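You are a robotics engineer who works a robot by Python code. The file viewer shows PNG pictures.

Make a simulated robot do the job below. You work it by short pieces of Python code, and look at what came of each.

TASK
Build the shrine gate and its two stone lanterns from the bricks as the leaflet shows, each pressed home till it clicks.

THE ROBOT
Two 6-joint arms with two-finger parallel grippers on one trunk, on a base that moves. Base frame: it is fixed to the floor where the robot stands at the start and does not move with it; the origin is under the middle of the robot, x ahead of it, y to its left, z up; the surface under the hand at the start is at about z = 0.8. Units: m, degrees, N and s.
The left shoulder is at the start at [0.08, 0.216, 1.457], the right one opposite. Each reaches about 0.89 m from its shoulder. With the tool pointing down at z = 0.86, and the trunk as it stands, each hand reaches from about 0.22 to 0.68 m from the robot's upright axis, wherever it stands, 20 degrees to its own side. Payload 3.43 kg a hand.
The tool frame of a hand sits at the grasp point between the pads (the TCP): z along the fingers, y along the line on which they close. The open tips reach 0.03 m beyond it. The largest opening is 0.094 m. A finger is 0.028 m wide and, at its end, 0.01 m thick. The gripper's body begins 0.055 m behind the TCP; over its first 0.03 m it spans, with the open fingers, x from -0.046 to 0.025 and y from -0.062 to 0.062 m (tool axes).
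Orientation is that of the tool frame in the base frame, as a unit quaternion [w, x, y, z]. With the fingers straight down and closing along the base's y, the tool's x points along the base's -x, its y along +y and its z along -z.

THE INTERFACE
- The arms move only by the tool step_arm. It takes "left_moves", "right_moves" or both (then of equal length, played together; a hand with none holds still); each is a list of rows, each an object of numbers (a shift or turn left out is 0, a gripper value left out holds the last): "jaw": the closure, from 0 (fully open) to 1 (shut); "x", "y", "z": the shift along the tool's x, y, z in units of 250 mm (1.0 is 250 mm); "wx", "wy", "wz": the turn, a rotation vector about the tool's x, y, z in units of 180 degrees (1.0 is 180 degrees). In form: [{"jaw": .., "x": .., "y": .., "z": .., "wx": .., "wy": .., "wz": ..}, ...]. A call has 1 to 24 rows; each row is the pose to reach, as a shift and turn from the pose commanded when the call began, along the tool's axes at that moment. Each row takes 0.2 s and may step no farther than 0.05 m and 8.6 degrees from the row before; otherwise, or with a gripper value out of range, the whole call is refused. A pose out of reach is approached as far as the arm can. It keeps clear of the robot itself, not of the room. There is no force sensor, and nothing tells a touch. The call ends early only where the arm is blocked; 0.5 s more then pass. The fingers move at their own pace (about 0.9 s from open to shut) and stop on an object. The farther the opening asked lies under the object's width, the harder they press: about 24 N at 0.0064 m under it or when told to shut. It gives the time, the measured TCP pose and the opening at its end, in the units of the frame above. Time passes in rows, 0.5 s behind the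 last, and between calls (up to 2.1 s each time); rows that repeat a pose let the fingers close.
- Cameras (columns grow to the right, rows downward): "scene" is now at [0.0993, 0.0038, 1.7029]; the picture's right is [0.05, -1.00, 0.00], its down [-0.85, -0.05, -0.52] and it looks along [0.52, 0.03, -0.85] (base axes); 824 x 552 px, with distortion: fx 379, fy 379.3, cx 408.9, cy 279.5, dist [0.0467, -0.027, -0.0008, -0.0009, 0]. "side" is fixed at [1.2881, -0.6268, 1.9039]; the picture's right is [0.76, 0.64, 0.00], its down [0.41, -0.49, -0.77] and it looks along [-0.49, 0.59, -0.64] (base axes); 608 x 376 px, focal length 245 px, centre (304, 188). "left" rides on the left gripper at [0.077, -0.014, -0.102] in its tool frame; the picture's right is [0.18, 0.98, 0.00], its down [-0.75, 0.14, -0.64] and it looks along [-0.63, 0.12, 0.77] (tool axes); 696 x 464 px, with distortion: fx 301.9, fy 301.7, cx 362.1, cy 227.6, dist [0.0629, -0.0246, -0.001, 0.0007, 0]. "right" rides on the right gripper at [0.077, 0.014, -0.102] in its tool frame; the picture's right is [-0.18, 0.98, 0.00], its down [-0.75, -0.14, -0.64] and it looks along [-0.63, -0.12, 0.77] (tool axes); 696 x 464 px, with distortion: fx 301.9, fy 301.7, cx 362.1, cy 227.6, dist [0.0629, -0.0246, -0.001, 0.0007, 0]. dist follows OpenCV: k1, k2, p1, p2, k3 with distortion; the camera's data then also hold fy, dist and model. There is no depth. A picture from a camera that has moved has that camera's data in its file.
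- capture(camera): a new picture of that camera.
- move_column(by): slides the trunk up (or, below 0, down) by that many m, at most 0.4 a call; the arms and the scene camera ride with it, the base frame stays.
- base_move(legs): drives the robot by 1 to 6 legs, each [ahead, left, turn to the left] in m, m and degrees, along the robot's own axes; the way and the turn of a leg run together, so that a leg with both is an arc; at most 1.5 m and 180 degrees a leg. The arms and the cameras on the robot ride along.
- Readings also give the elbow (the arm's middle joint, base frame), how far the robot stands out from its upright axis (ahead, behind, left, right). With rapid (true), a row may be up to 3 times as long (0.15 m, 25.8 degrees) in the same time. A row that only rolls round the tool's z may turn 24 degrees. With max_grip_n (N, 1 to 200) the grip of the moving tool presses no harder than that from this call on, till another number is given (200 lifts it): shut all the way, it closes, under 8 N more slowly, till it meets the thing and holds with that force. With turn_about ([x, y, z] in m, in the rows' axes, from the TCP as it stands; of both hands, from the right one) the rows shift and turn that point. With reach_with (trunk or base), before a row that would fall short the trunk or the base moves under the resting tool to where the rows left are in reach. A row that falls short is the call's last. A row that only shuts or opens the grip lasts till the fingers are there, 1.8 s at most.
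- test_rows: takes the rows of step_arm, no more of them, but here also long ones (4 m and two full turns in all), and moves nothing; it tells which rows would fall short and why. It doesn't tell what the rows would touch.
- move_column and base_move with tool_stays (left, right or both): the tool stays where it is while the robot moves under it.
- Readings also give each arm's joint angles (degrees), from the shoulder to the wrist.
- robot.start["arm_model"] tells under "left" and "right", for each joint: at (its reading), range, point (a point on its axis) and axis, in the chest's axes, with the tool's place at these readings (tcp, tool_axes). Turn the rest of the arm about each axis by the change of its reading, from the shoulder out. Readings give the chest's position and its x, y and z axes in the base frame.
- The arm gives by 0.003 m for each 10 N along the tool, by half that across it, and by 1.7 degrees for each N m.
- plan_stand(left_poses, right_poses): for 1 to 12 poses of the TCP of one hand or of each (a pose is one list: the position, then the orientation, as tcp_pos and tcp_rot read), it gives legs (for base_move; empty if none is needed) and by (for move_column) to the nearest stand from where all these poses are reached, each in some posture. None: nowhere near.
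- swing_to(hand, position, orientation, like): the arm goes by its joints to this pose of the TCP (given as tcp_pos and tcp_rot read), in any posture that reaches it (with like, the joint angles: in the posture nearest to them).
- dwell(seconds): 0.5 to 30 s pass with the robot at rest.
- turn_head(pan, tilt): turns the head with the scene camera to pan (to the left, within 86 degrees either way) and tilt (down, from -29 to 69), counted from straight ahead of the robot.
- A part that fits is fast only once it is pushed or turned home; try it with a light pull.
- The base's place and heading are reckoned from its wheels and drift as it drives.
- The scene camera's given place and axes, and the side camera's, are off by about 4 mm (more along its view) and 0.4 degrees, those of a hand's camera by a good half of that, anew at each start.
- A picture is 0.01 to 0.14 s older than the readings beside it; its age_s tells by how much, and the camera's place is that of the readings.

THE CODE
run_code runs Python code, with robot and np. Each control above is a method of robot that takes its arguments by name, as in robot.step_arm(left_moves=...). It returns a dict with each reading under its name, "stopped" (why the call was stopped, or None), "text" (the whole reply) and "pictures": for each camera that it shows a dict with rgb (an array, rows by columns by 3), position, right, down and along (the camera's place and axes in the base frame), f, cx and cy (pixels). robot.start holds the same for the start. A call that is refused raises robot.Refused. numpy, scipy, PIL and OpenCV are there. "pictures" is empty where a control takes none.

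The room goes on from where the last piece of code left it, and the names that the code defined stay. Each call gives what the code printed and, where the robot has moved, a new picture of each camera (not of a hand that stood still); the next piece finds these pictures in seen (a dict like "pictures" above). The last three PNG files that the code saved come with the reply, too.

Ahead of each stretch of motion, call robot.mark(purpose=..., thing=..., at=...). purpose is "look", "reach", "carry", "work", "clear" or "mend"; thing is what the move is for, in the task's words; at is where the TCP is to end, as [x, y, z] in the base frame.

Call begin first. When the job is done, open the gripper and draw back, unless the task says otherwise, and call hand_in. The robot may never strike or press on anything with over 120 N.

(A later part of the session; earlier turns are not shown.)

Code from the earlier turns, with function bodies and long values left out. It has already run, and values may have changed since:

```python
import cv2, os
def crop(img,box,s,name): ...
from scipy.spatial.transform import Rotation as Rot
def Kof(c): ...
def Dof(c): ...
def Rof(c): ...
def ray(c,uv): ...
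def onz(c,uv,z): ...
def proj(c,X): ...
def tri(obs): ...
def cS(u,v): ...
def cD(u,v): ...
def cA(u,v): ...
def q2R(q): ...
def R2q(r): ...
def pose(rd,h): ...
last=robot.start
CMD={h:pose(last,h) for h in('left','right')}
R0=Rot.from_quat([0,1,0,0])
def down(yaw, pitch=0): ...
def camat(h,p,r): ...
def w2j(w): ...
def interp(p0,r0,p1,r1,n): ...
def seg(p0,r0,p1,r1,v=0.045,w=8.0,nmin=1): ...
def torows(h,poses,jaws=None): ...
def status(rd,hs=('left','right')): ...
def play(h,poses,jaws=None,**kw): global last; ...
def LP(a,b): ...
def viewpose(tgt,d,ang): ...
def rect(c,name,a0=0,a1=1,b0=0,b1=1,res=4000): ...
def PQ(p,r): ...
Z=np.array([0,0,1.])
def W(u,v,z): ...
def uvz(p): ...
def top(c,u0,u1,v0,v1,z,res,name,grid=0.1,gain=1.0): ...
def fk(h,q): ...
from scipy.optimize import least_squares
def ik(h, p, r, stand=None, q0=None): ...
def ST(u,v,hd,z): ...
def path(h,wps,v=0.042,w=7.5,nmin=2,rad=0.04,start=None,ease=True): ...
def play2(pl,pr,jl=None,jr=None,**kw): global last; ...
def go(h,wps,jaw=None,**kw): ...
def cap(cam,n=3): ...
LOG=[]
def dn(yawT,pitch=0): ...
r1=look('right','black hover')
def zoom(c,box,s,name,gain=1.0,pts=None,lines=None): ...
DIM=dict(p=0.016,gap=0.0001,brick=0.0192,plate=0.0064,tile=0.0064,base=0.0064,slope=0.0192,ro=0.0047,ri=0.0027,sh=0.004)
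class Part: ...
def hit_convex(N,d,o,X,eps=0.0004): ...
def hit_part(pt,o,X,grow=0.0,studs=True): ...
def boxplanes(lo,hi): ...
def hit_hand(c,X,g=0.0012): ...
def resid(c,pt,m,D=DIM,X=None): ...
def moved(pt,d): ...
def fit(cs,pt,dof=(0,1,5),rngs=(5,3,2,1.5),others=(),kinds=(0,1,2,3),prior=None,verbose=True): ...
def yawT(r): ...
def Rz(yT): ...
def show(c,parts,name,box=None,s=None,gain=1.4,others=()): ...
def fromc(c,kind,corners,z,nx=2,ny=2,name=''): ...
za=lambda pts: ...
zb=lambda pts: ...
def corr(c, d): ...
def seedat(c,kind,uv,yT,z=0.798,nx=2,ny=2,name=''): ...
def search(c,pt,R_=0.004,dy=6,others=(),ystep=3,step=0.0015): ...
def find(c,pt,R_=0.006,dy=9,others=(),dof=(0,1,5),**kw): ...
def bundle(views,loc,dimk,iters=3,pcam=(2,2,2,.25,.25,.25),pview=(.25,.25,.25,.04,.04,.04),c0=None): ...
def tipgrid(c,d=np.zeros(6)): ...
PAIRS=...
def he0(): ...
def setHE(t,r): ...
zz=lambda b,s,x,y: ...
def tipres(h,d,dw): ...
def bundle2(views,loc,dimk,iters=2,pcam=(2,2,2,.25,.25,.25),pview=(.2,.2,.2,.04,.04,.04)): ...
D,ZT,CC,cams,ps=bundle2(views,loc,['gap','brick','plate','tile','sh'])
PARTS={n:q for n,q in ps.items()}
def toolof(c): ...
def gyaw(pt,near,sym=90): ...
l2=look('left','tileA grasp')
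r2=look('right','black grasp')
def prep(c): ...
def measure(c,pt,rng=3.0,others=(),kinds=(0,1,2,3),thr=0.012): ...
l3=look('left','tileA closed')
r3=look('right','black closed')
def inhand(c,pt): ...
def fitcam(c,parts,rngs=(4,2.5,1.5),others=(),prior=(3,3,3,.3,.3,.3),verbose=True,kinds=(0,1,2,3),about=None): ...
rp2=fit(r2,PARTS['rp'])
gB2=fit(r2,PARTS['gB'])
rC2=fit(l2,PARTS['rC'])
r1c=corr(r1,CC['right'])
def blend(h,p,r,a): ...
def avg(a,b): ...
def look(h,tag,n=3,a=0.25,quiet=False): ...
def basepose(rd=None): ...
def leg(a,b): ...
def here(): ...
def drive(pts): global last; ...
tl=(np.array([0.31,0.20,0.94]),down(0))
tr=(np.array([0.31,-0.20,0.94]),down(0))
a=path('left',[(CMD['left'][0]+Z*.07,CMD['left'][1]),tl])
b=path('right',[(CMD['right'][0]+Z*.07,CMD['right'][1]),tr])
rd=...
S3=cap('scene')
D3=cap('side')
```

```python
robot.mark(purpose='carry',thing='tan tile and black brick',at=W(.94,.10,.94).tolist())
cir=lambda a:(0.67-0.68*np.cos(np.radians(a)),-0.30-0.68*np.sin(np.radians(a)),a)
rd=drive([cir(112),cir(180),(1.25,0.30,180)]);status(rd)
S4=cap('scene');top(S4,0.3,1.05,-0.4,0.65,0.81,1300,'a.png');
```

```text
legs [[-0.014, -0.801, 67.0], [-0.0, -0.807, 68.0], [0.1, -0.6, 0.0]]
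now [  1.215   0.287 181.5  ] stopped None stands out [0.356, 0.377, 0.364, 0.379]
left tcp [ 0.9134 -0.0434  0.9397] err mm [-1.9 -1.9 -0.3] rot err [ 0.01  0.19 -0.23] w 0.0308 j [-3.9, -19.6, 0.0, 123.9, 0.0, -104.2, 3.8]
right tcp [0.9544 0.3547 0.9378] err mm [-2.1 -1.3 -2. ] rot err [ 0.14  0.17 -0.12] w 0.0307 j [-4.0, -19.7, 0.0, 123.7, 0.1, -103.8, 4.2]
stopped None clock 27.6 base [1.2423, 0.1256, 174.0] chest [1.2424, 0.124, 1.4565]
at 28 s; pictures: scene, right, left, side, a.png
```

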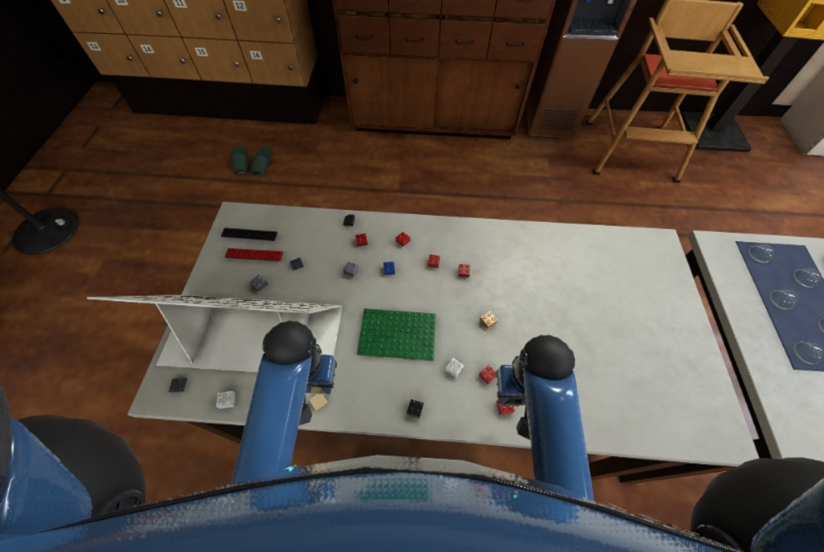

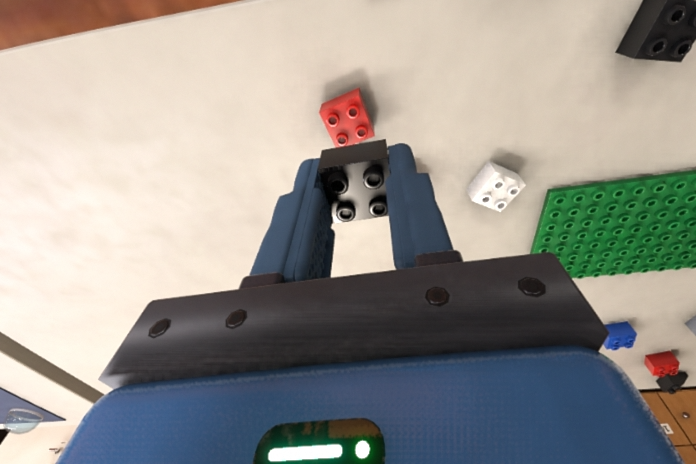

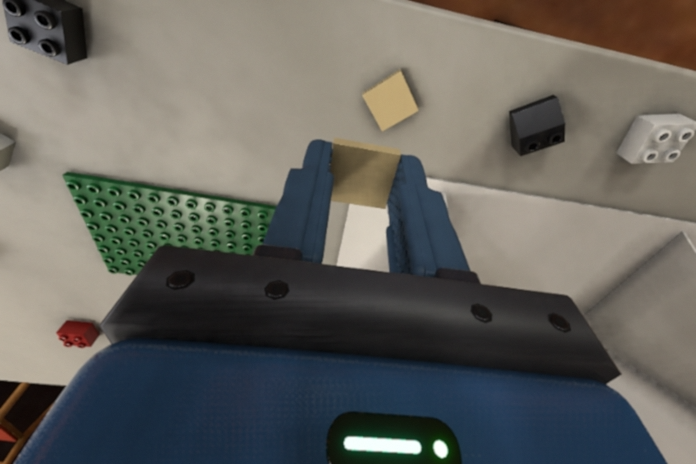

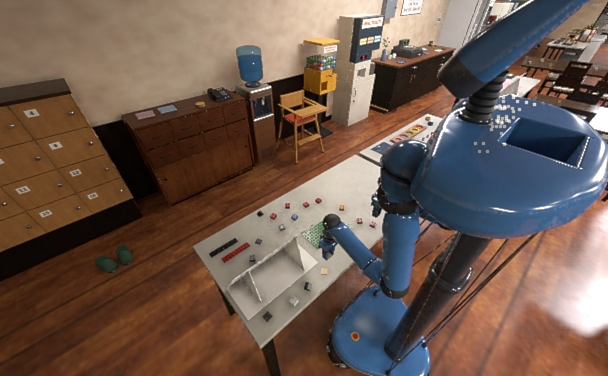

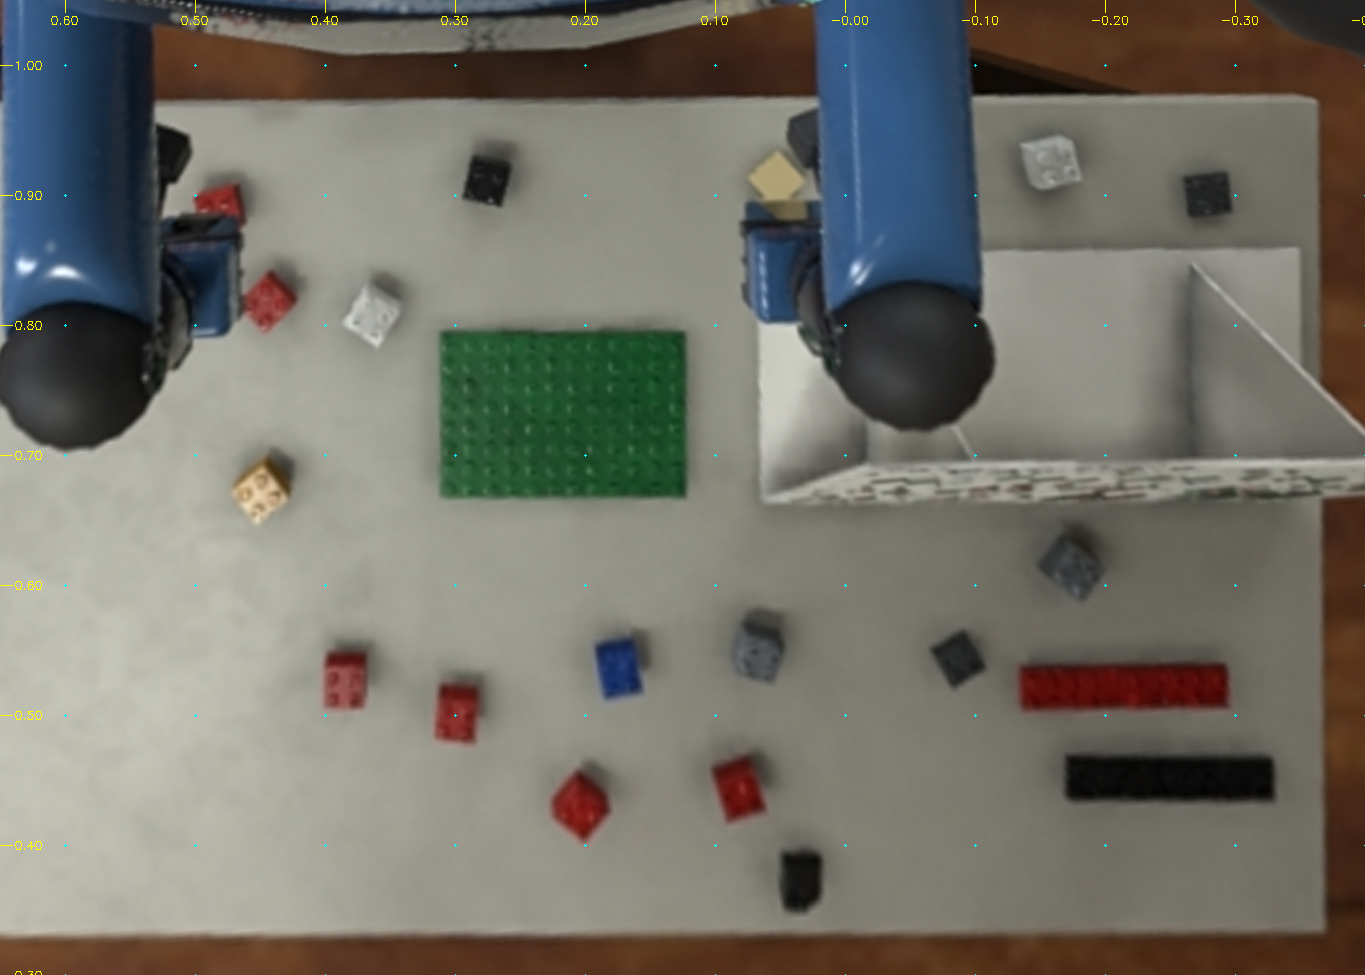

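```python
l5=look('left','back',a=0.7);r5=look('right','back',a=0.7)
ZT=0.7998
BASE=Part('base',8,12,W(.732,.217,ZT),Rz(0),'base')
bl=find(l5,BASE,0.007,0);br=find(r5,BASE,0.007,0)
bl=fit(l5,bl,(0,1,2,5),rngs=(2,1.5));br=fit(r5,br,(0,1,2,5),rngs=(2,1.5))
def seed(c,name,kind,uv,yT,dy=45,**kw):
    return find(c,seedat(c,kind,uv,yT,ZT,name=name,**kw),0.006,dy)
PARTS={}
PARTS['tB']=seed(l5,'tB','tile',(391,100),45)
PARTS['sB']=find(l5,Part('slope',2,2,W(.92,-.062,ZT),Rz(0),'sB'),0.008,180)
PARTS['wB']=seed(l5,'wB','brick',(668,137),0)
PARTS['kB']=seed(l5,'kB','brick',(33,27),0)
PARTS['rE']=seed(r5,'rE','brick',(348,122),0)
PARTS['wA']=seed(r5,'wA','brick',(498,188),0)
show(l5,[bl]+[PARTS[k] for k in('tB','sB','wB','kB')],'a.png',s=2.4);show(r5,[br,PARTS['rE'],PARTS['wA'],PARTS['kB']],'b.png',s=3.2);
```

```text
left back meas-cmd mm [-2.03 -1.45  0.44] deg [ 0.02  0.19 -0.15] | rd-cam [ 0.2 -0.9 -1.4] w 0.0308
right back meas-cmd mm [-1.33 -1.4  -1.52] deg [ 0.1   0.22 -0.11] | rd-cam [-1.5  0.1 -0.9] w 0.0307
fit base uvz [0.7339 0.2221 0.7998] yawT 0.03 d [-0.04 -0.16  0.03] n 691 mad 0.23
fit base uvz [0.7341 0.2234 0.7998] yawT 0.12 d [ 0.34 -0.49  0.12] n 790 mad 0.18
fit base uvz [0.7334 0.2226 0.7992] yawT 0.01 d [-0.46  0.52 -0.61 -0.02] n 691 mad 0.23
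fit base uvz [0.7334 0.2227 0.799 ] yawT 0.16 d [-0.77 -0.63 -0.82  0.04] n 792 mad 0.18
fit tB uvz [0.9167 0.0559 0.7998] yawT 42.22 d [0.09 0.62 0.22] n 65 mad 0.11
fit sB uvz [ 0.9228 -0.0583  0.7998] yawT 122.03 d [ 0.09  0.07 -0.97] n 154 mad 0.28
fit wB uvz [ 0.9309 -0.1537  0.7998] yawT 13.73 d [-0.09 -0.04 -1.27] n 158 mad 0.23
fit kB uvz [0.9171 0.2806 0.7998] yawT -12.96 d [ 0.62 -0.41 -0.96] n 142 mad 0.18
fit rE uvz [0.894  0.4876 0.7998] yawT 12.91 d [-0.24  0.05  0.91] n 171 mad 0.15
fit wA uvz [0.8142 0.3703 0.7998] yawT -33.39 d [-0.19  0.03 -0.39] n 170 mad 0.17
at 28 s; pictures: a.png, b.png
```

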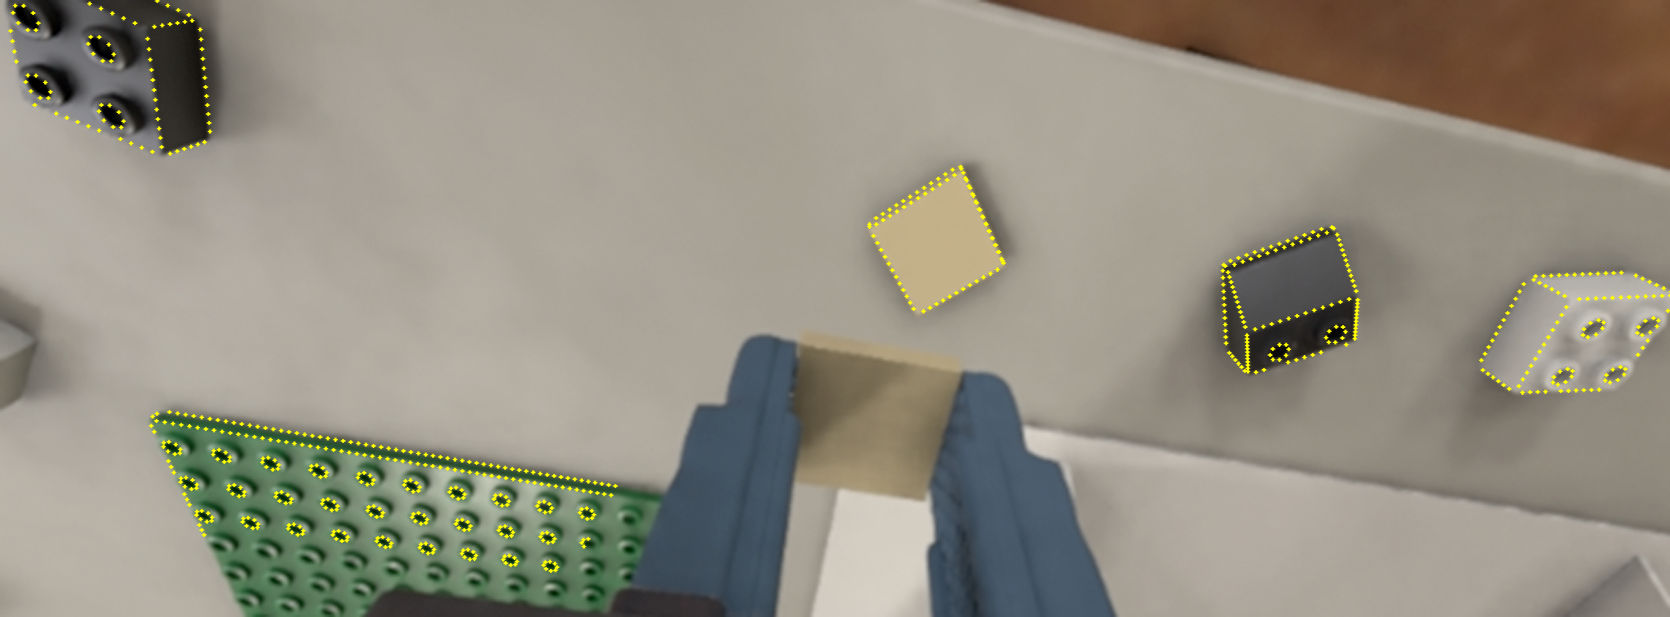

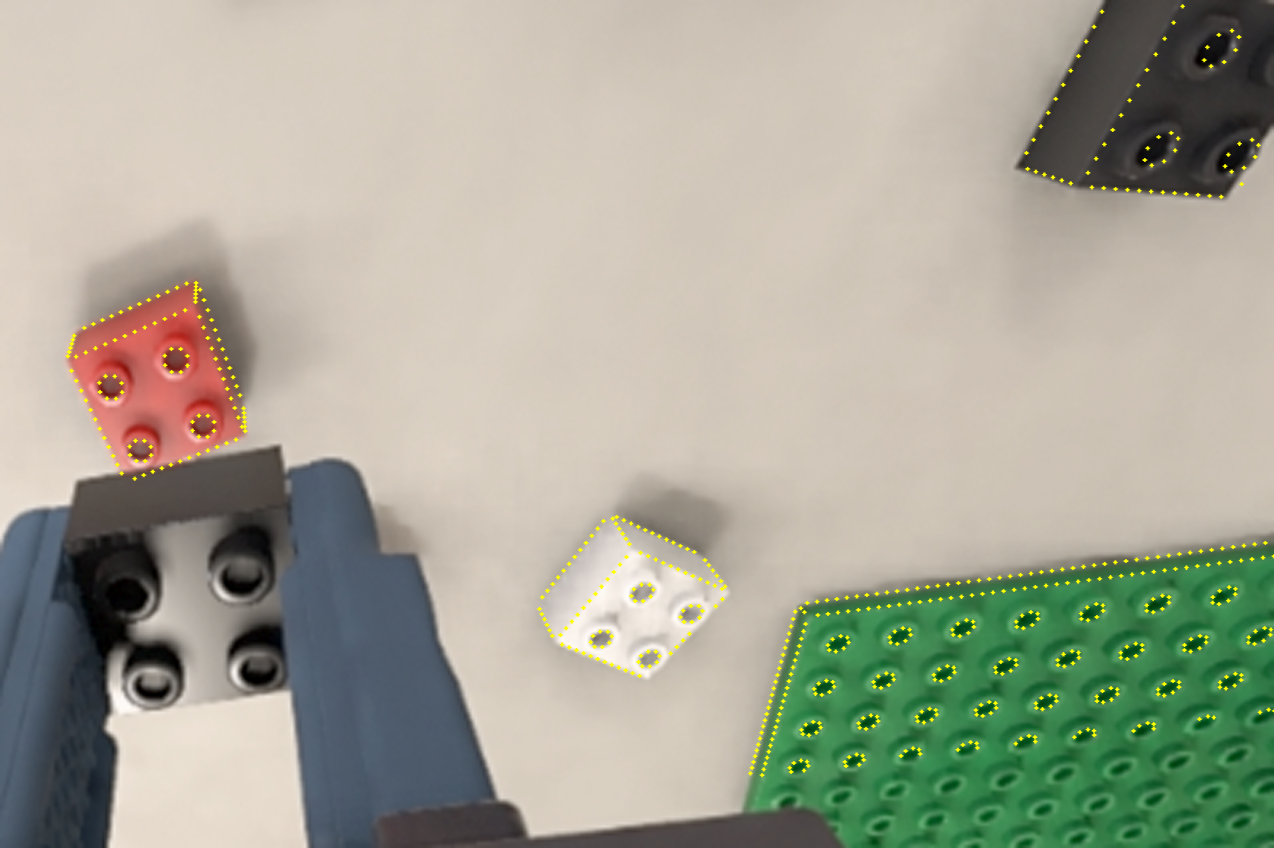

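```python
BODY={'left':np.array([(0,464),(100,322),(157,243),(572,291),(624,376),(696,464)],np.float32),'right':np.array([(0,464),(97,378),(150,297),(557,250),(611,333),(696,440),(696,464)],np.float32)}
BM={h:cv2.fillPoly(np.zeros((464,696),np.uint8),[BODY[h].astype(np.int32)],1) for h in BODY}
def hit_hand(c,X,g=0.0010):
    p,r=toolof(c);ol=r.inv().apply(c['position']-p);Xl=r.inv().apply(X-p);w=c['w']/2;m=np.zeros(len(X),bool)
    for sg in(1,-1):
        for lo,hi in[((-.0145-g,w-g,-.06),(.0145+g,w+.011+g,.030+g)),((-.017-g,w-g,-.06),(.017+g,w+.018+g,.007+g)),((-.02,w+.005,-.06),(.02,w+.026,-.035))]:
            lo=np.array(lo);hi=np.array(hi)
            if sg<0: lo[1],hi[1]=-hi[1],-lo[1]
            m|=hit_convex(*boxplanes(lo,hi),ol,Xl,eps=1e-5)
    uv=np.clip(np.nan_to_num(proj(c,X)),[0,0],[695,463]).astype(int)
    return m|(BM[c['hand']][uv[:,1],uv[:,0]]>0)
BASE=Part('base',8,12,W(.7338,.2227,ZT),Rz(0.08),'base')
def slot(i,j,z,kind,nx=2,ny=2,yaw=0,name=''):
    """i left to right, j front to back (centre), z above the plate's top"""
    return Part(kind,nx,ny,BASE.w([(j-3.5)*.016,-(i-5.5)*.016,DIM['base']+z]),BASE.rot*Rot.from_euler('z',yaw,degrees=True),name)
GRIP={'left':dict(kind='tile',nx=2,ny=2,t=np.array([-.0007,0,.0333]),r=R0.inv(),name='tA'),'right':dict(kind='brick',nx=2,ny=2,t=np.array([-.0004,.00045,.0356]),r=R0.inv(),name='kA')}
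def heldpart(h,tool):
    g=GRIP[h];p,r=tool;return Part(g['kind'],g['nx'],g['ny'],p+r.apply(g['t']),r*g['r'],g['name'])
def toolfor(h,pt):
    g=GRIP[h];r=pt.rot*g['r'].inv();return pt.pos-r.apply(g['t']),r
def fitheld(c,prior=(2,.7,.5,.3,1.5,.7),rngs=(3,2,1.5),update=True,kinds=(0,1,2,3)):
    h=c['hand'];g=GRIP[h];p,r=toolof(c);pt0=heldpart(h,(p,r));X=pt0.samples()[0];x=np.zeros(6)
    def mk(x):
        q=pt0.copy();q.pos=pt0.pos+r.apply(x[:3]*1e-3);q.rot=Rot.from_rotvec(r.apply(np.radians(x[3:])))*pt0.rot;return q
    pt=pt0
    for rg in rngs:
        m=measure(c,pt,rg,(),kinds)
        def f(x):
            e=resid(c,mk(x),m,X=X);fs=max(.3,rg/5);return np.r_[np.sign(e)*fs*np.sqrt(np.log1p((e/fs)**2)),x/np.array(prior)*.6]
        o=least_squares(f,x,max_nfev=30);x=o.x;pt=mk(x)
    t=r.inv().apply(pt.pos-p);rr=r.inv()*pt.rot
    print('held',g['name'],'d',x.round(2),'t mm',(t*1e3).round(2),'n',len(m['idx']),'mad %.2f'%np.median(abs(o.fun)))
    if update: g['t']=t;g['r']=rr
    return pt
T1=slot(5.5,1.5,0,'tile',yaw=180,name='t1')
p,r=toolfor('left',T1);hv=p+Z*(0.0045+0.005)
print(ik('left',hv,r)[:2],uvz(ik('left',hv,r)[2][3:6]))
robot.mark(purpose='carry',thing='tan tile',at=p.tolist())
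rd=go('left',[(W(.89,.20,.92),dn(180)),(hv+Z*.03,r),(hv,r)],1);status(rd,['left'])
l6=look('left','t1 hover');e=fitcam(l6,[BASE],others=[heldpart('left',l6['tool'])])
hp=fitheld(e,update=False)
show(e,[BASE,hp],'a.png',box=(230,40,500,260),s=5);
```

```text
(array([-20.8,  19.1,   0. ,  64.5,   0. , -83.6,  19.4]), 0.0) [[0.9964 0.1198 1.1264]
 [0.905  0.1518 1.0781]
 [0.7025 0.2226 1.054 ]]
left tcp [0.7241 0.1295 0.848 ] err mm [-1.5  0.4 -1. ] rot err [-0.   -0.    0.08] w 0.0308 j [-20.9, 19.3, 0.0, 64.0, 0.0, -83.4, 19.6]
stopped None clock 29.8 base [1.2423, 0.1257, 174.0] chest [1.2424, 0.1252, 1.4561]
left t1 hover meas-cmd mm [-1.04  0.29 -0.81] deg [ 0.04 -0.01  0.07] | rd-cam [-0.8  0.3 -0.4] w 0.0308
cam corr [ 1.01  1.24  0.4  -0.06  0.11  0.04] n 1415 mad 0.29
held tA d [-0.03 -0.   -0.17 -0.01 -0.1   0.01] t mm [-0.73 -0.   33.13] n 35 mad 0.10
at 30 s; pictures: scene, left, side, a.png
```

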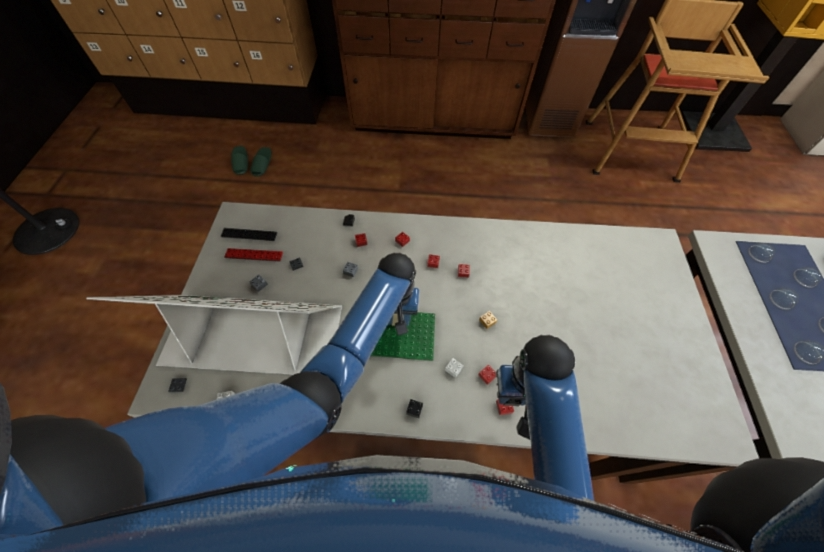

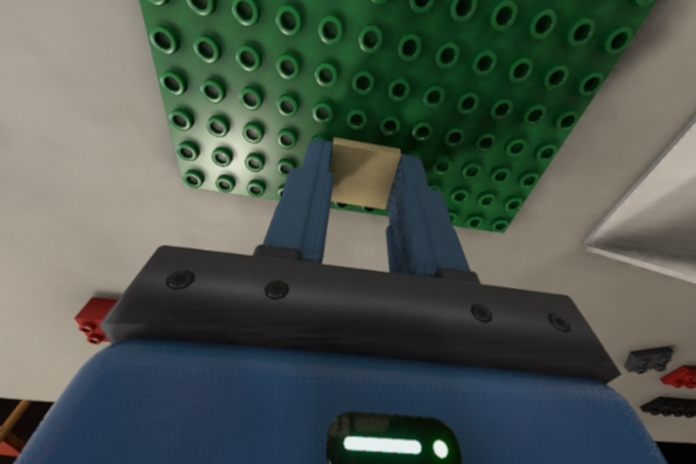

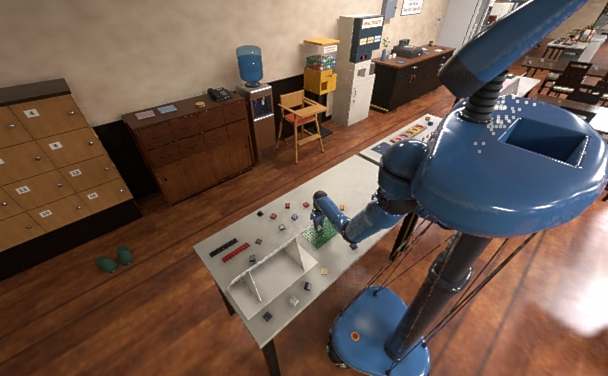

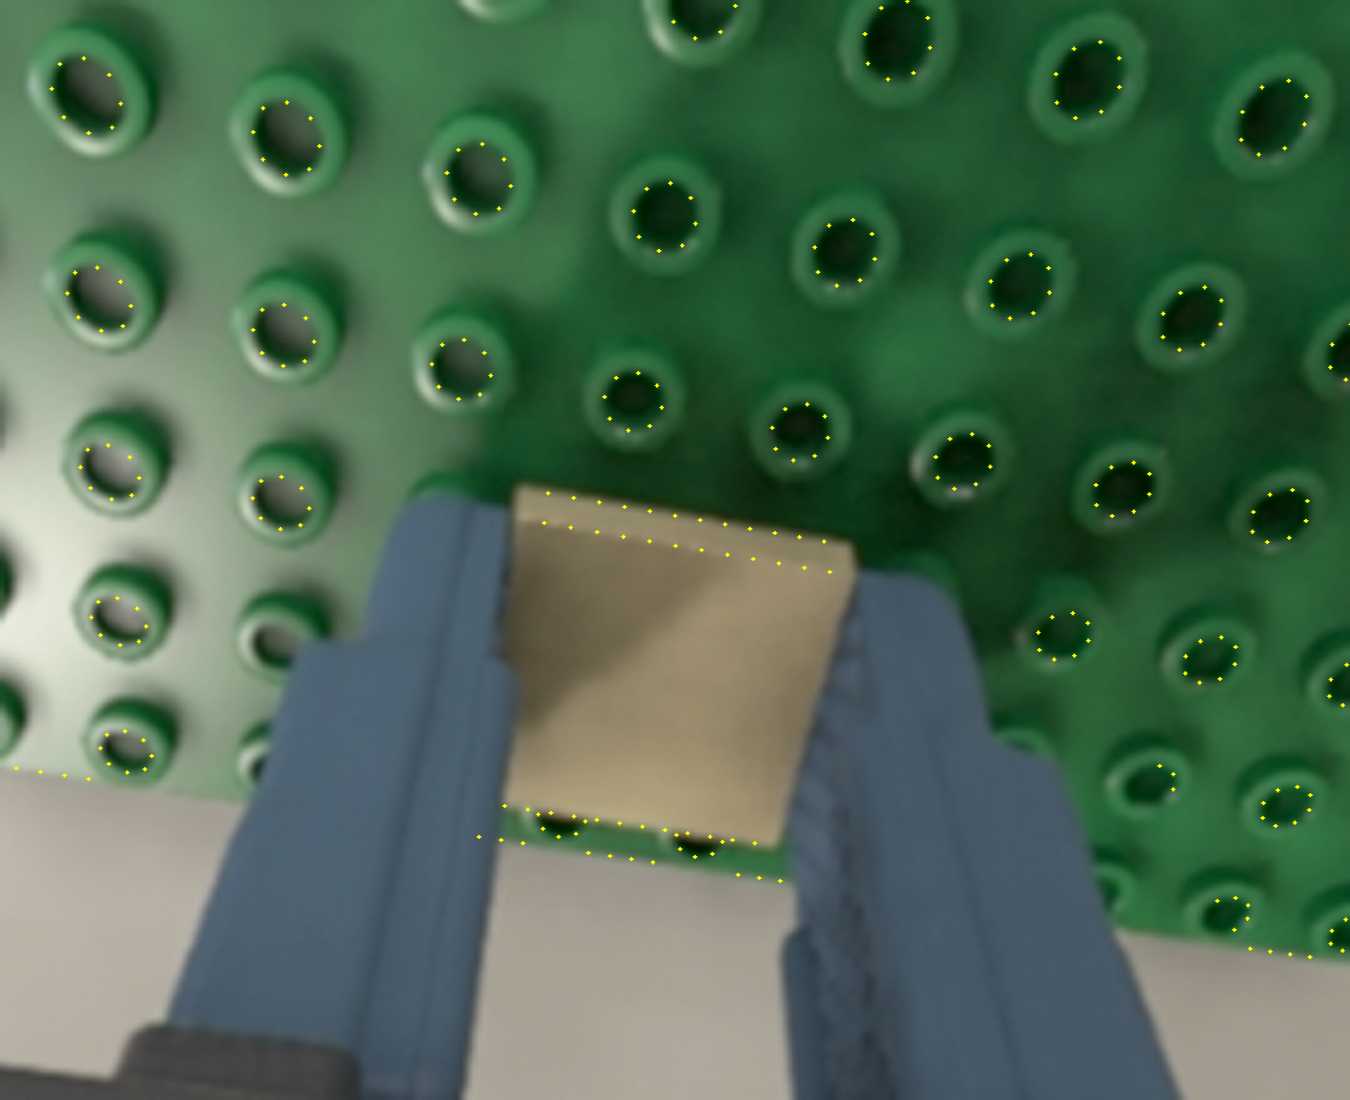

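```python
a_,b_,h_=hp.half()
cs=hp.w([(x,y,z) for z in(0,h_) for x in(-a_,a_) for y in(-b_,b_)])
print((((proj(e,cs)-[230,40])+.5)*5-.5).round(0).tolist())
def offs(pt,tg):
    d=BASE.rot.inv().apply(pt.pos-tg.pos)*1e3;a=np.degrees((pt.rot*tg.rot.inv()).as_rotvec());print('off target mm(u,v,z)',d.round(2),'deg',a.round(2));return d,a
offs(hp,T1)
def adopt(e): CMD[e['hand']]=e['tool']
```

```text
[[522.0, 488.0], [848.0, 545.0], [486.0, 768.0], [773.0, 811.0], [517.0, 518.0], [855.0, 576.0], [481.0, 802.0], [777.0, 846.0]]
off target mm(u,v,z) [0.49 1.36 9.86] deg [-0.05  0.2   0.05]
at 30 s; pictures: none, as the robot has not moved
```

```python
hp=fitheld(e);adopt(e)
p,r=toolfor('left',T1)
robot.mark(purpose='work',thing='tan tile',at=p.tolist())
rd=play('left',[(p+Z*z,r) for z in(.007,.0055,.003,.0012)],[1]*4);status(rd,['left'])
l7=look('left','t1 down',a=0);e=fitcam(l7,[BASE],others=[heldpart('left',l7['tool'])])
hp=fitheld(e,update=False);offs(hp,T1);print('vision-cmd',(e['tool'][0]-CMD['left'][0])*1e3)
show(e,[BASE,hp],'a.png',box=(270,90,470,240),s=5);
```

```text
held tA d [-0.03 -0.   -0.17 -0.01 -0.1   0.01] t mm [-0.73 -0.   33.13] n 35 mad 0.10
left tcp [0.7233 0.1285 0.8419] err mm [-2.2 -0.6  1.4] rot err [-0.12 -0.01  0.07] w 0.0308 j [-20.8, 19.8, 0.0, 62.0, -0.1, -82.0, 19.4]
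stopped None clock 30.8 base [1.2423, 0.1257, 174.0] chest [1.2425, 0.1253, 1.4562]
left t1 down meas-cmd mm [-3.09 -0.69  1.44] deg [-0.14  0.06  0.03] | rd-cam [ 1.7  0.3 -0.1] w 0.0308
cam corr [ 0.42 -0.08  0.12  0.5  -0.13  0.18] n 626 mad 0.33
held tA d [ 0.05 -0.   -0.05 -0.01  0.16 -0.05] t mm [-0.68 -0.   33.08] n 36 mad 0.11
off target mm(u,v,z) [-2.48 -0.9   2.81] deg [ 0.33 -0.23  0.26]
vision-cmd [-2.67   -0.7674  1.5538]
at 31 s; pictures: scene, left, side, a.png
```

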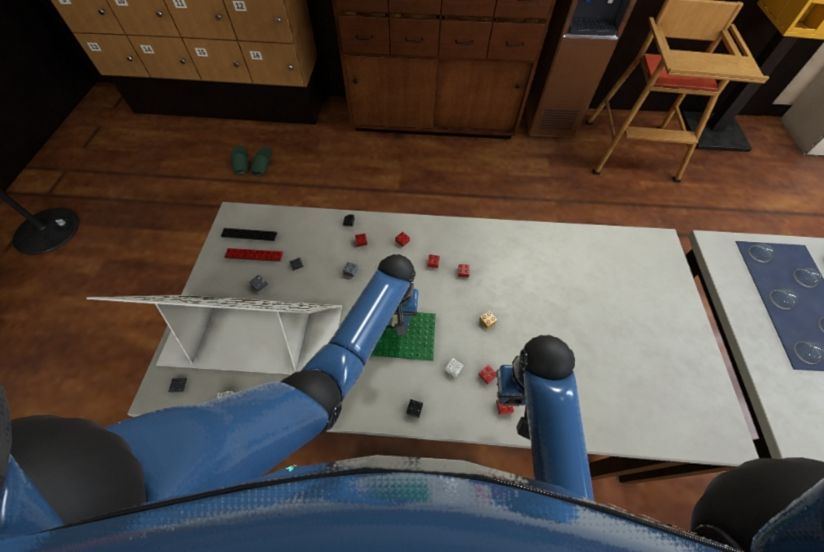

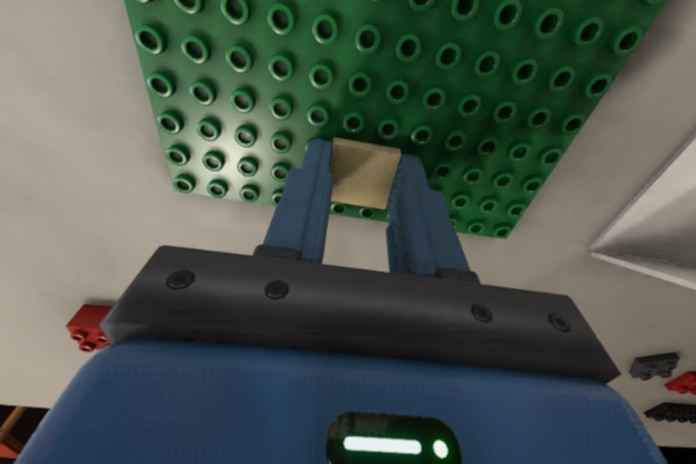

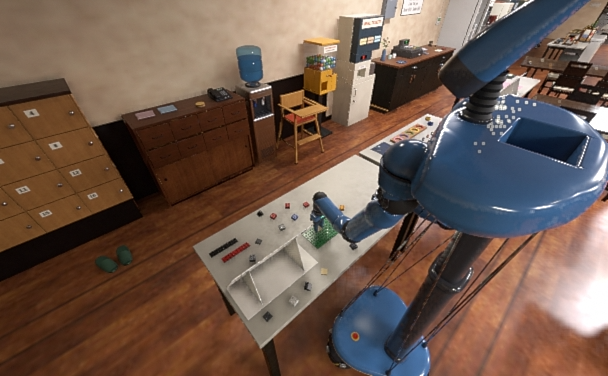

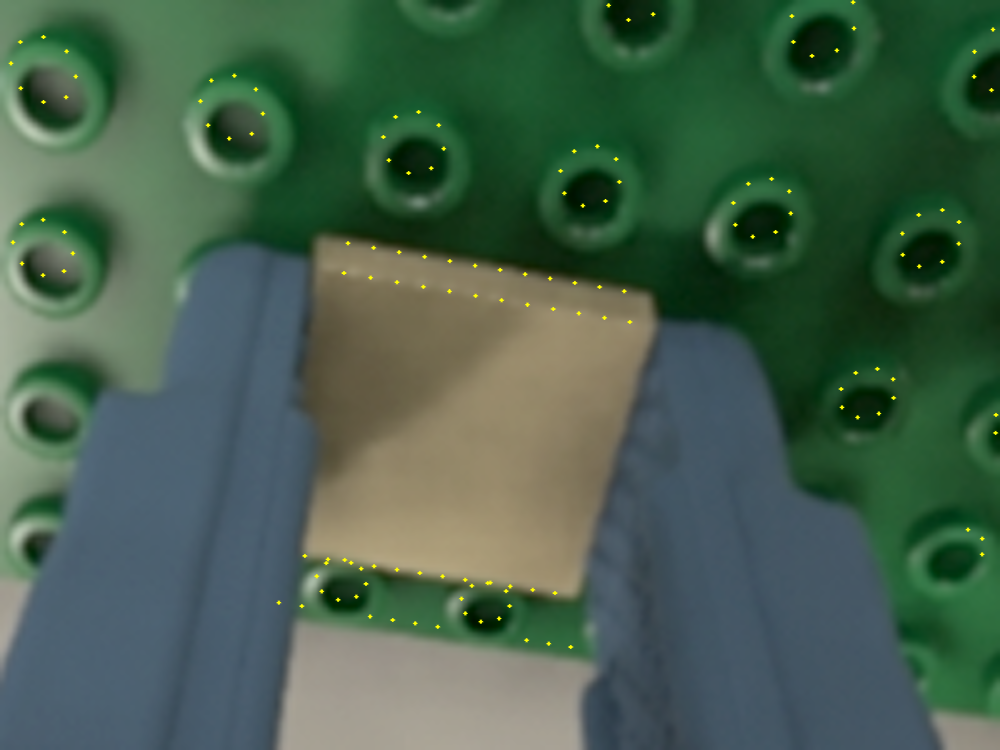

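```python
def setpose(c,t):
    h=c['hand'];k=camat(h,*t);e=dict(c)
    for key in('position','right','down','along'): e[key]=k[key]
    e['tool']=t;return corr(e,CC[h])
def coarse(c,parts,others=(),R_=0.004,step=0.0005):
    F=prep(c);gx=cv2.Sobel(F,-1,1,0)/8;gy=cv2.Sobel(F,-1,0,1)/8;XX=[];TT=[]
    for pt in parts:
        X,T,K=pt.samples(nc=8);Xw=pt.w(X);ok=~hit_part(pt,c['position'],Xw,-1e-4)&~hit_hand(c,Xw)
        for q in list(parts)+list(others):
            if q is not pt: ok&=~hit_part(q,c['position'],Xw)
        Yc=(Xw-c['position'])@Rof(c);ok&=np.hypot(Yc[:,0],Yc[:,1])<1.3*Yc[:,2]
        XX.append(Xw[ok]);TT.append(pt.rot.apply(T[ok]))
    Xw=np.vstack(XX);T=np.vstack(TT);uv=proj(c,Xw);ins=(uv[:,0]>9)&(uv[:,0]<686)&(uv[:,1]>9);Xw,T,uv=Xw[ins],T[ins],uv[ins]
    t=proj(c,Xw+T*1e-4)-uv;t/=np.linalg.norm(t,axis=1,keepdims=True);n=np.c_[-t[:,1],t[:,0]]
    J=[(proj(c,Xw+np.eye(3)[k]*1e-3)-uv)*1e3 for k in range(3)]
    g=np.arange(-R_,R_+1e-6,step);dx,dy=[x.ravel() for x in np.meshgrid(g,g)];best=(-1,None)
    for dz in(-.003,-.0015,0,.0015,.003):
        Q=(uv[None]+dx[:,None,None]*J[0]+dy[:,None,None]*J[1]+dz*J[2]).astype(np.float32)
        G=cv2.remap(gx,Q[...,0],Q[...,1],cv2.INTER_LINEAR)*n[None,:,:1]+cv2.remap(gy,Q[...,0],Q[...,1],cv2.INTER_LINEAR)*n[None,:,1:]
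        sc=np.sqrt(np.minimum(np.linalg.norm(G,axis=2),0.08)).mean(1);k=sc.argmax()
        if sc[k]>best[0]: best=(sc[k],np.array([dx[k],dy[k],dz]))
    p,r=toolof(c);return setpose(c,(p-best[1],r))
BUILT=[]
def locate(c,held=True,parts=None,verbose=True):
    h=c['hand'];c=setpose(c,CMD[h]);parts=parts or [BASE]+BUILT
    for q in parts: q.loose=0
    oth=lambda c:[heldpart(h,c['tool'])] if held else []
    c=coarse(c,parts,oth(c));e=fitcam(c,parts,rngs=(2.5,2,1.5),others=oth(c),verbose=verbose)
    d=e['tool'][0]-CMD[h][0]
    print('vision-cmd mm(u,v,z)',(uvz(d)*1e3).round(2),'deg',np.degrees((e['tool'][1]*CMD[h][1].inv()).as_rotvec()).round(2))
    return e
e=locate(l7);hp=fitheld(e,update=False);offs(hp,T1)
show(e,[BASE,hp],'a.png',box=(270,90,470,240),s=5);
```

```text
cam corr [ 0.23 -0.13  0.37 -0.1   0.17  0.1 ] n 1404 mad 0.29
vision-cmd mm(u,v,z) [-0.25 -0.16  1.87] deg [-0.1   0.17  0.1 ]
held tA d [ 0.05 -0.   -0.05 -0.01  0.16 -0.05] t mm [-0.68 -0.   33.08] n 36 mad 0.11
off target mm(u,v,z) [-0.28 -0.23  3.12] deg [-0.12  0.02  0.15]
at 31 s; pictures: a.png
```

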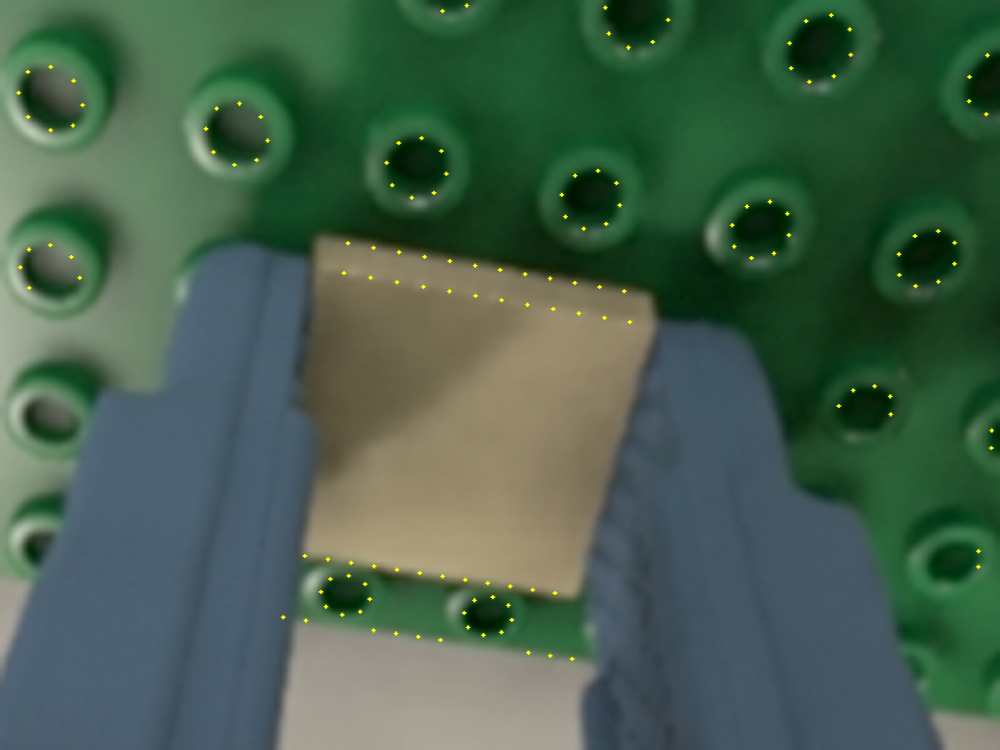

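```python
rd=play('left',[(p+Z*z,r) for z in(-.001,-.003,-.004)],[1]*3);status(rd,['left'])
l8=look('left','t1 press',a=0);e=locate(l8)
hp=fitheld(e,prior=(2,.7,2,.3,3,.7),update=False);offs(hp,T1)
show(e,[BASE,hp],'a.png',box=(270,90,470,240),s=5);
```

```text
left tcp [0.724  0.1288 0.8402] err mm [-1.5 -0.3  4.9] rot err [0.01 0.21 0.07] w 0.0308 j [-20.8, 20.0, 0.0, 61.5, -0.1, -81.5, 19.4]
stopped None clock 31.6 base [1.2424, 0.1257, 174.0] chest [1.2432, 0.1255, 1.4566]
left t1 press meas-cmd mm [-1.54 -0.36  4.51] deg [-0.03  0.23  0.1 ] | rd-cam [0.  0.2 0.7] w 0.0308
cam corr [ 1.05  0.86  2.26 -0.43  0.31  0.24] n 1147 mad 0.27
vision-cmd mm(u,v,z) [-0.43 -0.2   5.26] deg [-0.43  0.31  0.24]
held tA d [ 0.28 -0.   -0.44 -0.01  0.57  0.01] t mm [-0.45 -0.   32.7 ] n 36 mad 0.15
off target mm(u,v,z) [-0.3  -0.46  1.7 ] deg [-0.51 -0.25  0.23]
at 32 s; pictures: scene, side, a.png
```

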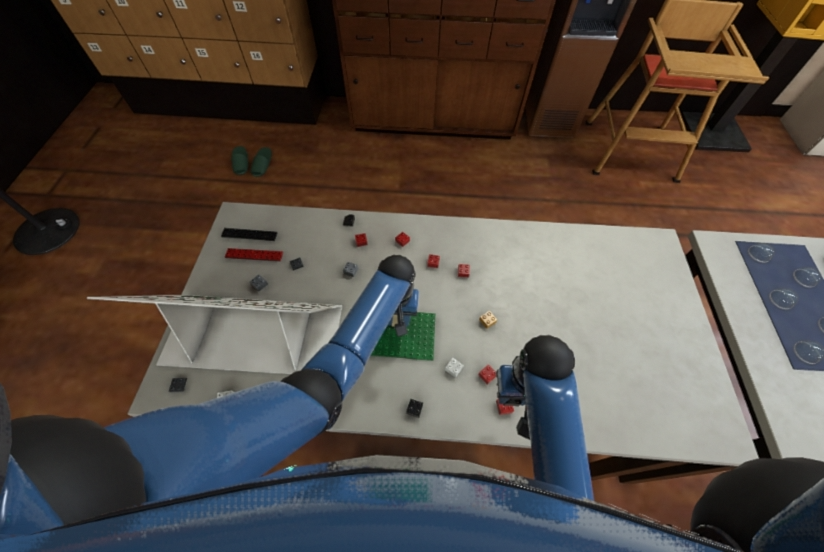

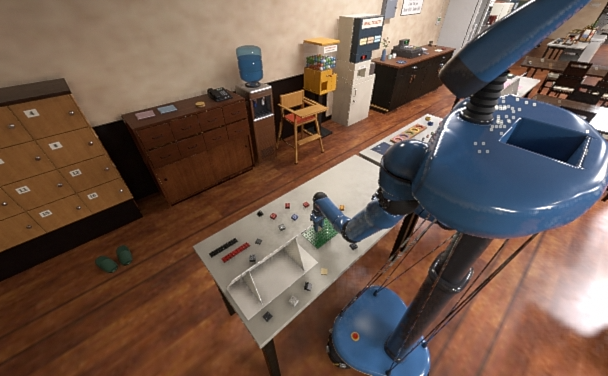

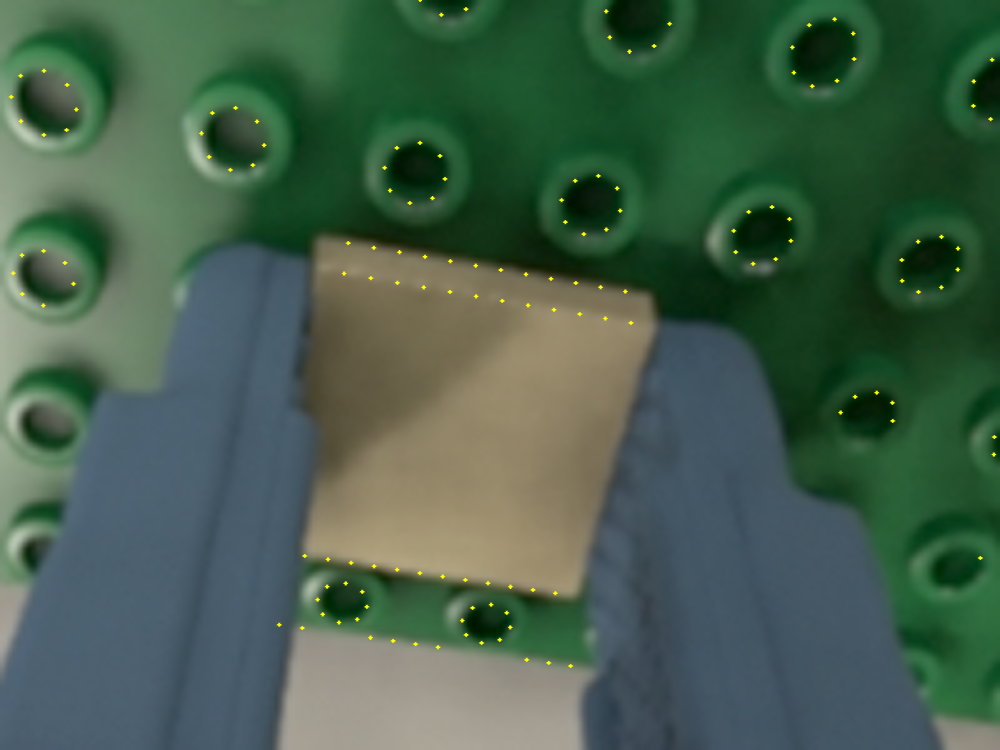

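```python
pt_=T1.pos+Z*(0.0064+0.030)
robot.mark(purpose='work',thing='tan tile',at=pt_.tolist())
rd=play('left',[(p+Z*.002,r),(p+Z*.002,r),(p+Z*.002,r),(pt_+Z*.006,r),(pt_+Z*.006,r)],[w2j(.037)]*5);status(rd,['left'])
l9=look('left','t1 released',a=0);e=locate(l9,held=False,parts=[BASE,moved(T1,np.array([0,0,1.3,0,0,0]))])
q=fit(e,moved(T1,np.array([0,0,1.3,0,0,0])),(2,),rngs=(3,2,1.5));offs(q,T1)
q=fit(e,q,(0,1,2,5),rngs=(2,1.5));offs(q,T1)
show(e,[BASE,T1],'a.png',box=(270,90,470,240),s=5);
```

```text
left tcp [0.7236 0.1294 0.8487] err mm [-1.3  0.3  0.1] rot err [-0.03 -0.36  0.07] w 0.0369 j [-20.7, 19.7, 0.0, 63.5, 0.2, -83.6, 19.3]
stopped None clock 32.8 base [1.2424, 0.1258, 174.0] chest [1.2427, 0.1264, 1.4559]
left t1 released meas-cmd mm [-1.39 -0.37 -0.54] deg [-0.05 -0.27  0.08] | rd-cam [0.3 1.3 1.3] w 0.0369
cam corr [-0.4  -0.11 -0.07  0.   -0.19  0.09] n 1468 mad 0.28
vision-cmd mm(u,v,z) [-0.38 -0.17 -0.07] deg [ 0.   -0.19  0.09]
fit t1 uvz [0.7018 0.2227 0.8087] yawT -179.92 d [1.2] n 78 mad 0.13
off target mm(u,v,z) [0.  0.  2.5] deg [0. 0. 0.]
fit t1 uvz [0.7018 0.2227 0.8088] yawT -179.84 d [0.05 0.03 0.09 0.08] n 78 mad 0.14
off target mm(u,v,z) [0.04 0.03 2.6 ] deg [0.   0.   0.08]
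at 33 s; pictures: scene, left, side, a.png
```

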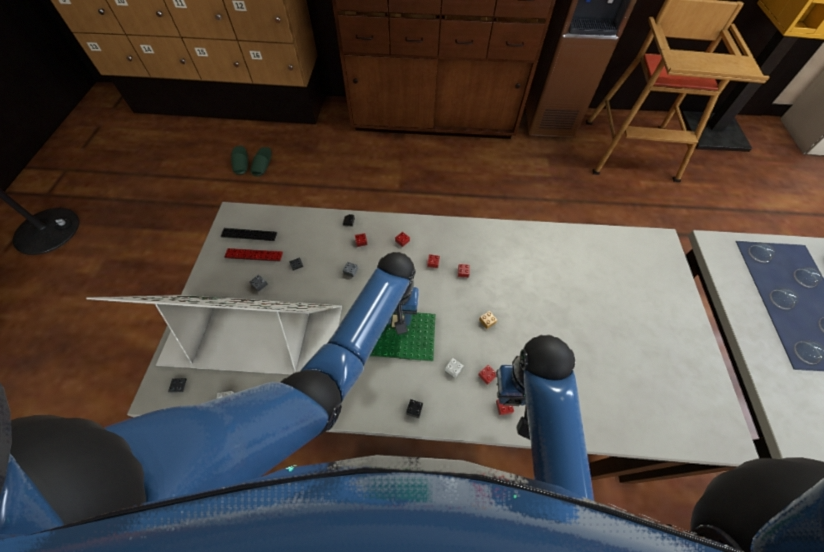

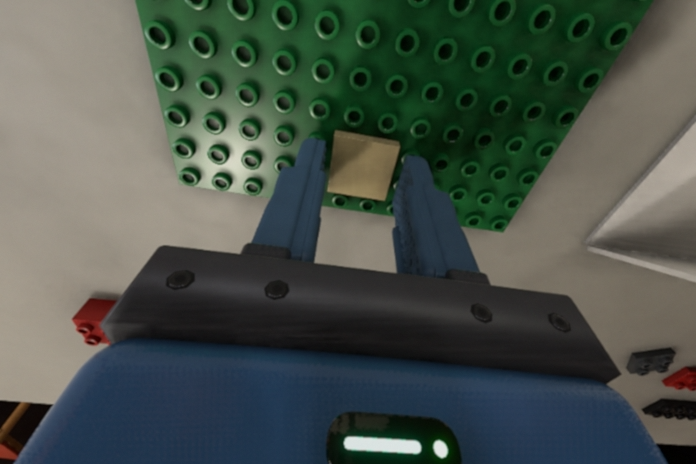

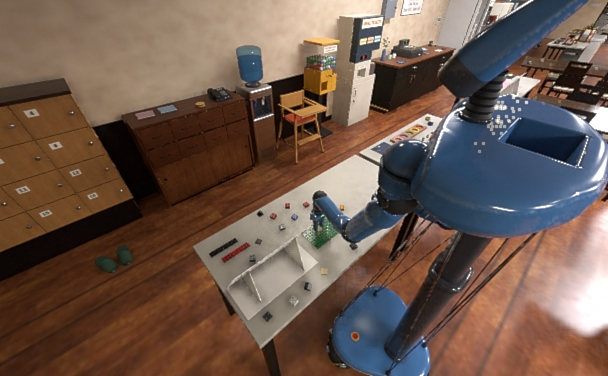

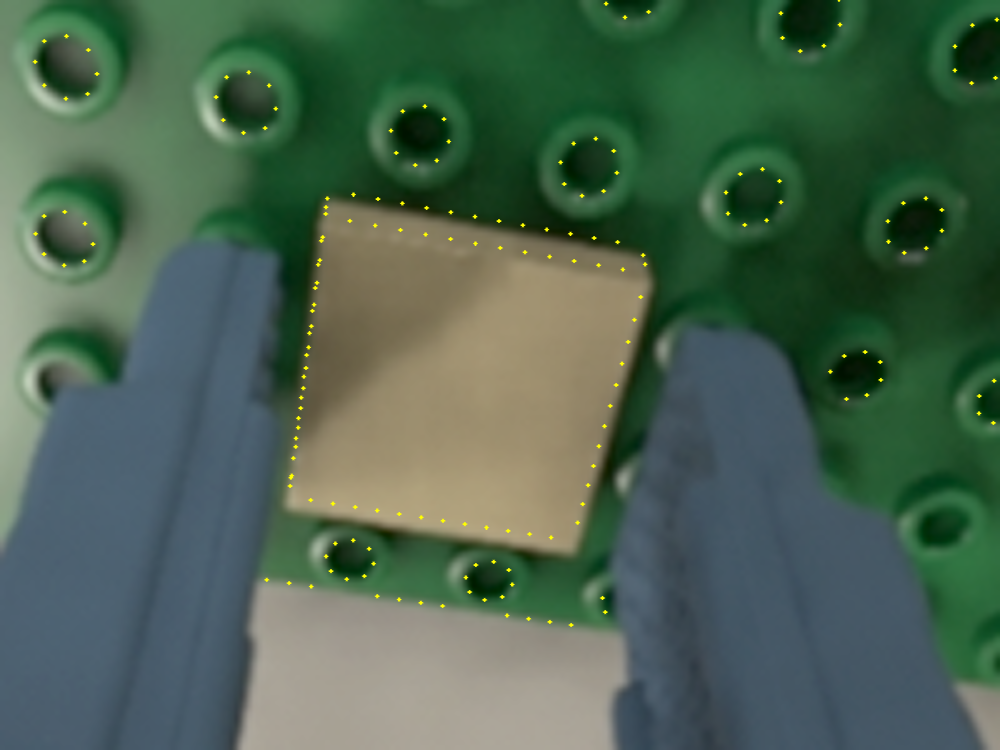

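```python
ps_=[(pt_+Z*z,r) for z in(.006,.006,.002,-.003,-.008,-.011,-.011)]
rd=play('left',ps_,[w2j(.004)]*7);status(rd,['left'])
l10=look('left','t1 pressed',a=0)
c=setpose(l10,(pt_+Z*.001,r));e=fitcam(coarse(c,[BASE],[T1]),[BASE],others=[T1]);print('tips above home top mm',(e['tool'][0]-pt_)*1e3)
q=fit(e,T1,(2,),rngs=(3,2,1.5));offs(q,T1)
show(e,[BASE,T1],'a.png',box=(270,90,470,240),s=5);
```

```text
left tcp [0.7233 0.1302 0.8428] err mm [-1.6  1.1 11.2] rot err [-0.12 -0.12  0.07] w 0.0039 j [-20.7, 20.6, 0.0, 60.7, 0.0, -81.7, 19.3]
stopped None clock 35.0 base [1.2425, 0.1257, 174.0] chest [1.2462, 0.1253, 1.4561]
left t1 pressed meas-cmd mm [-1.89  0.15 10.56] deg [-0.13 -0.05  0.06] | rd-cam [0.7 1.8 1.3] w 0.0039
cam corr [ 0.18  0.14 -0.34 -0.11  0.17  0.11] n 1541 mad 0.29
tips above home top mm [-0.321   0.1392  0.6576]
fit t1 uvz [0.7018 0.2227 0.8069] yawT -179.92 d [0.74] n 35 mad 0.30
off target mm(u,v,z) [0.   0.   0.74] deg [0. 0. 0.]
at 35 s; pictures: scene, left, side, a.png
```

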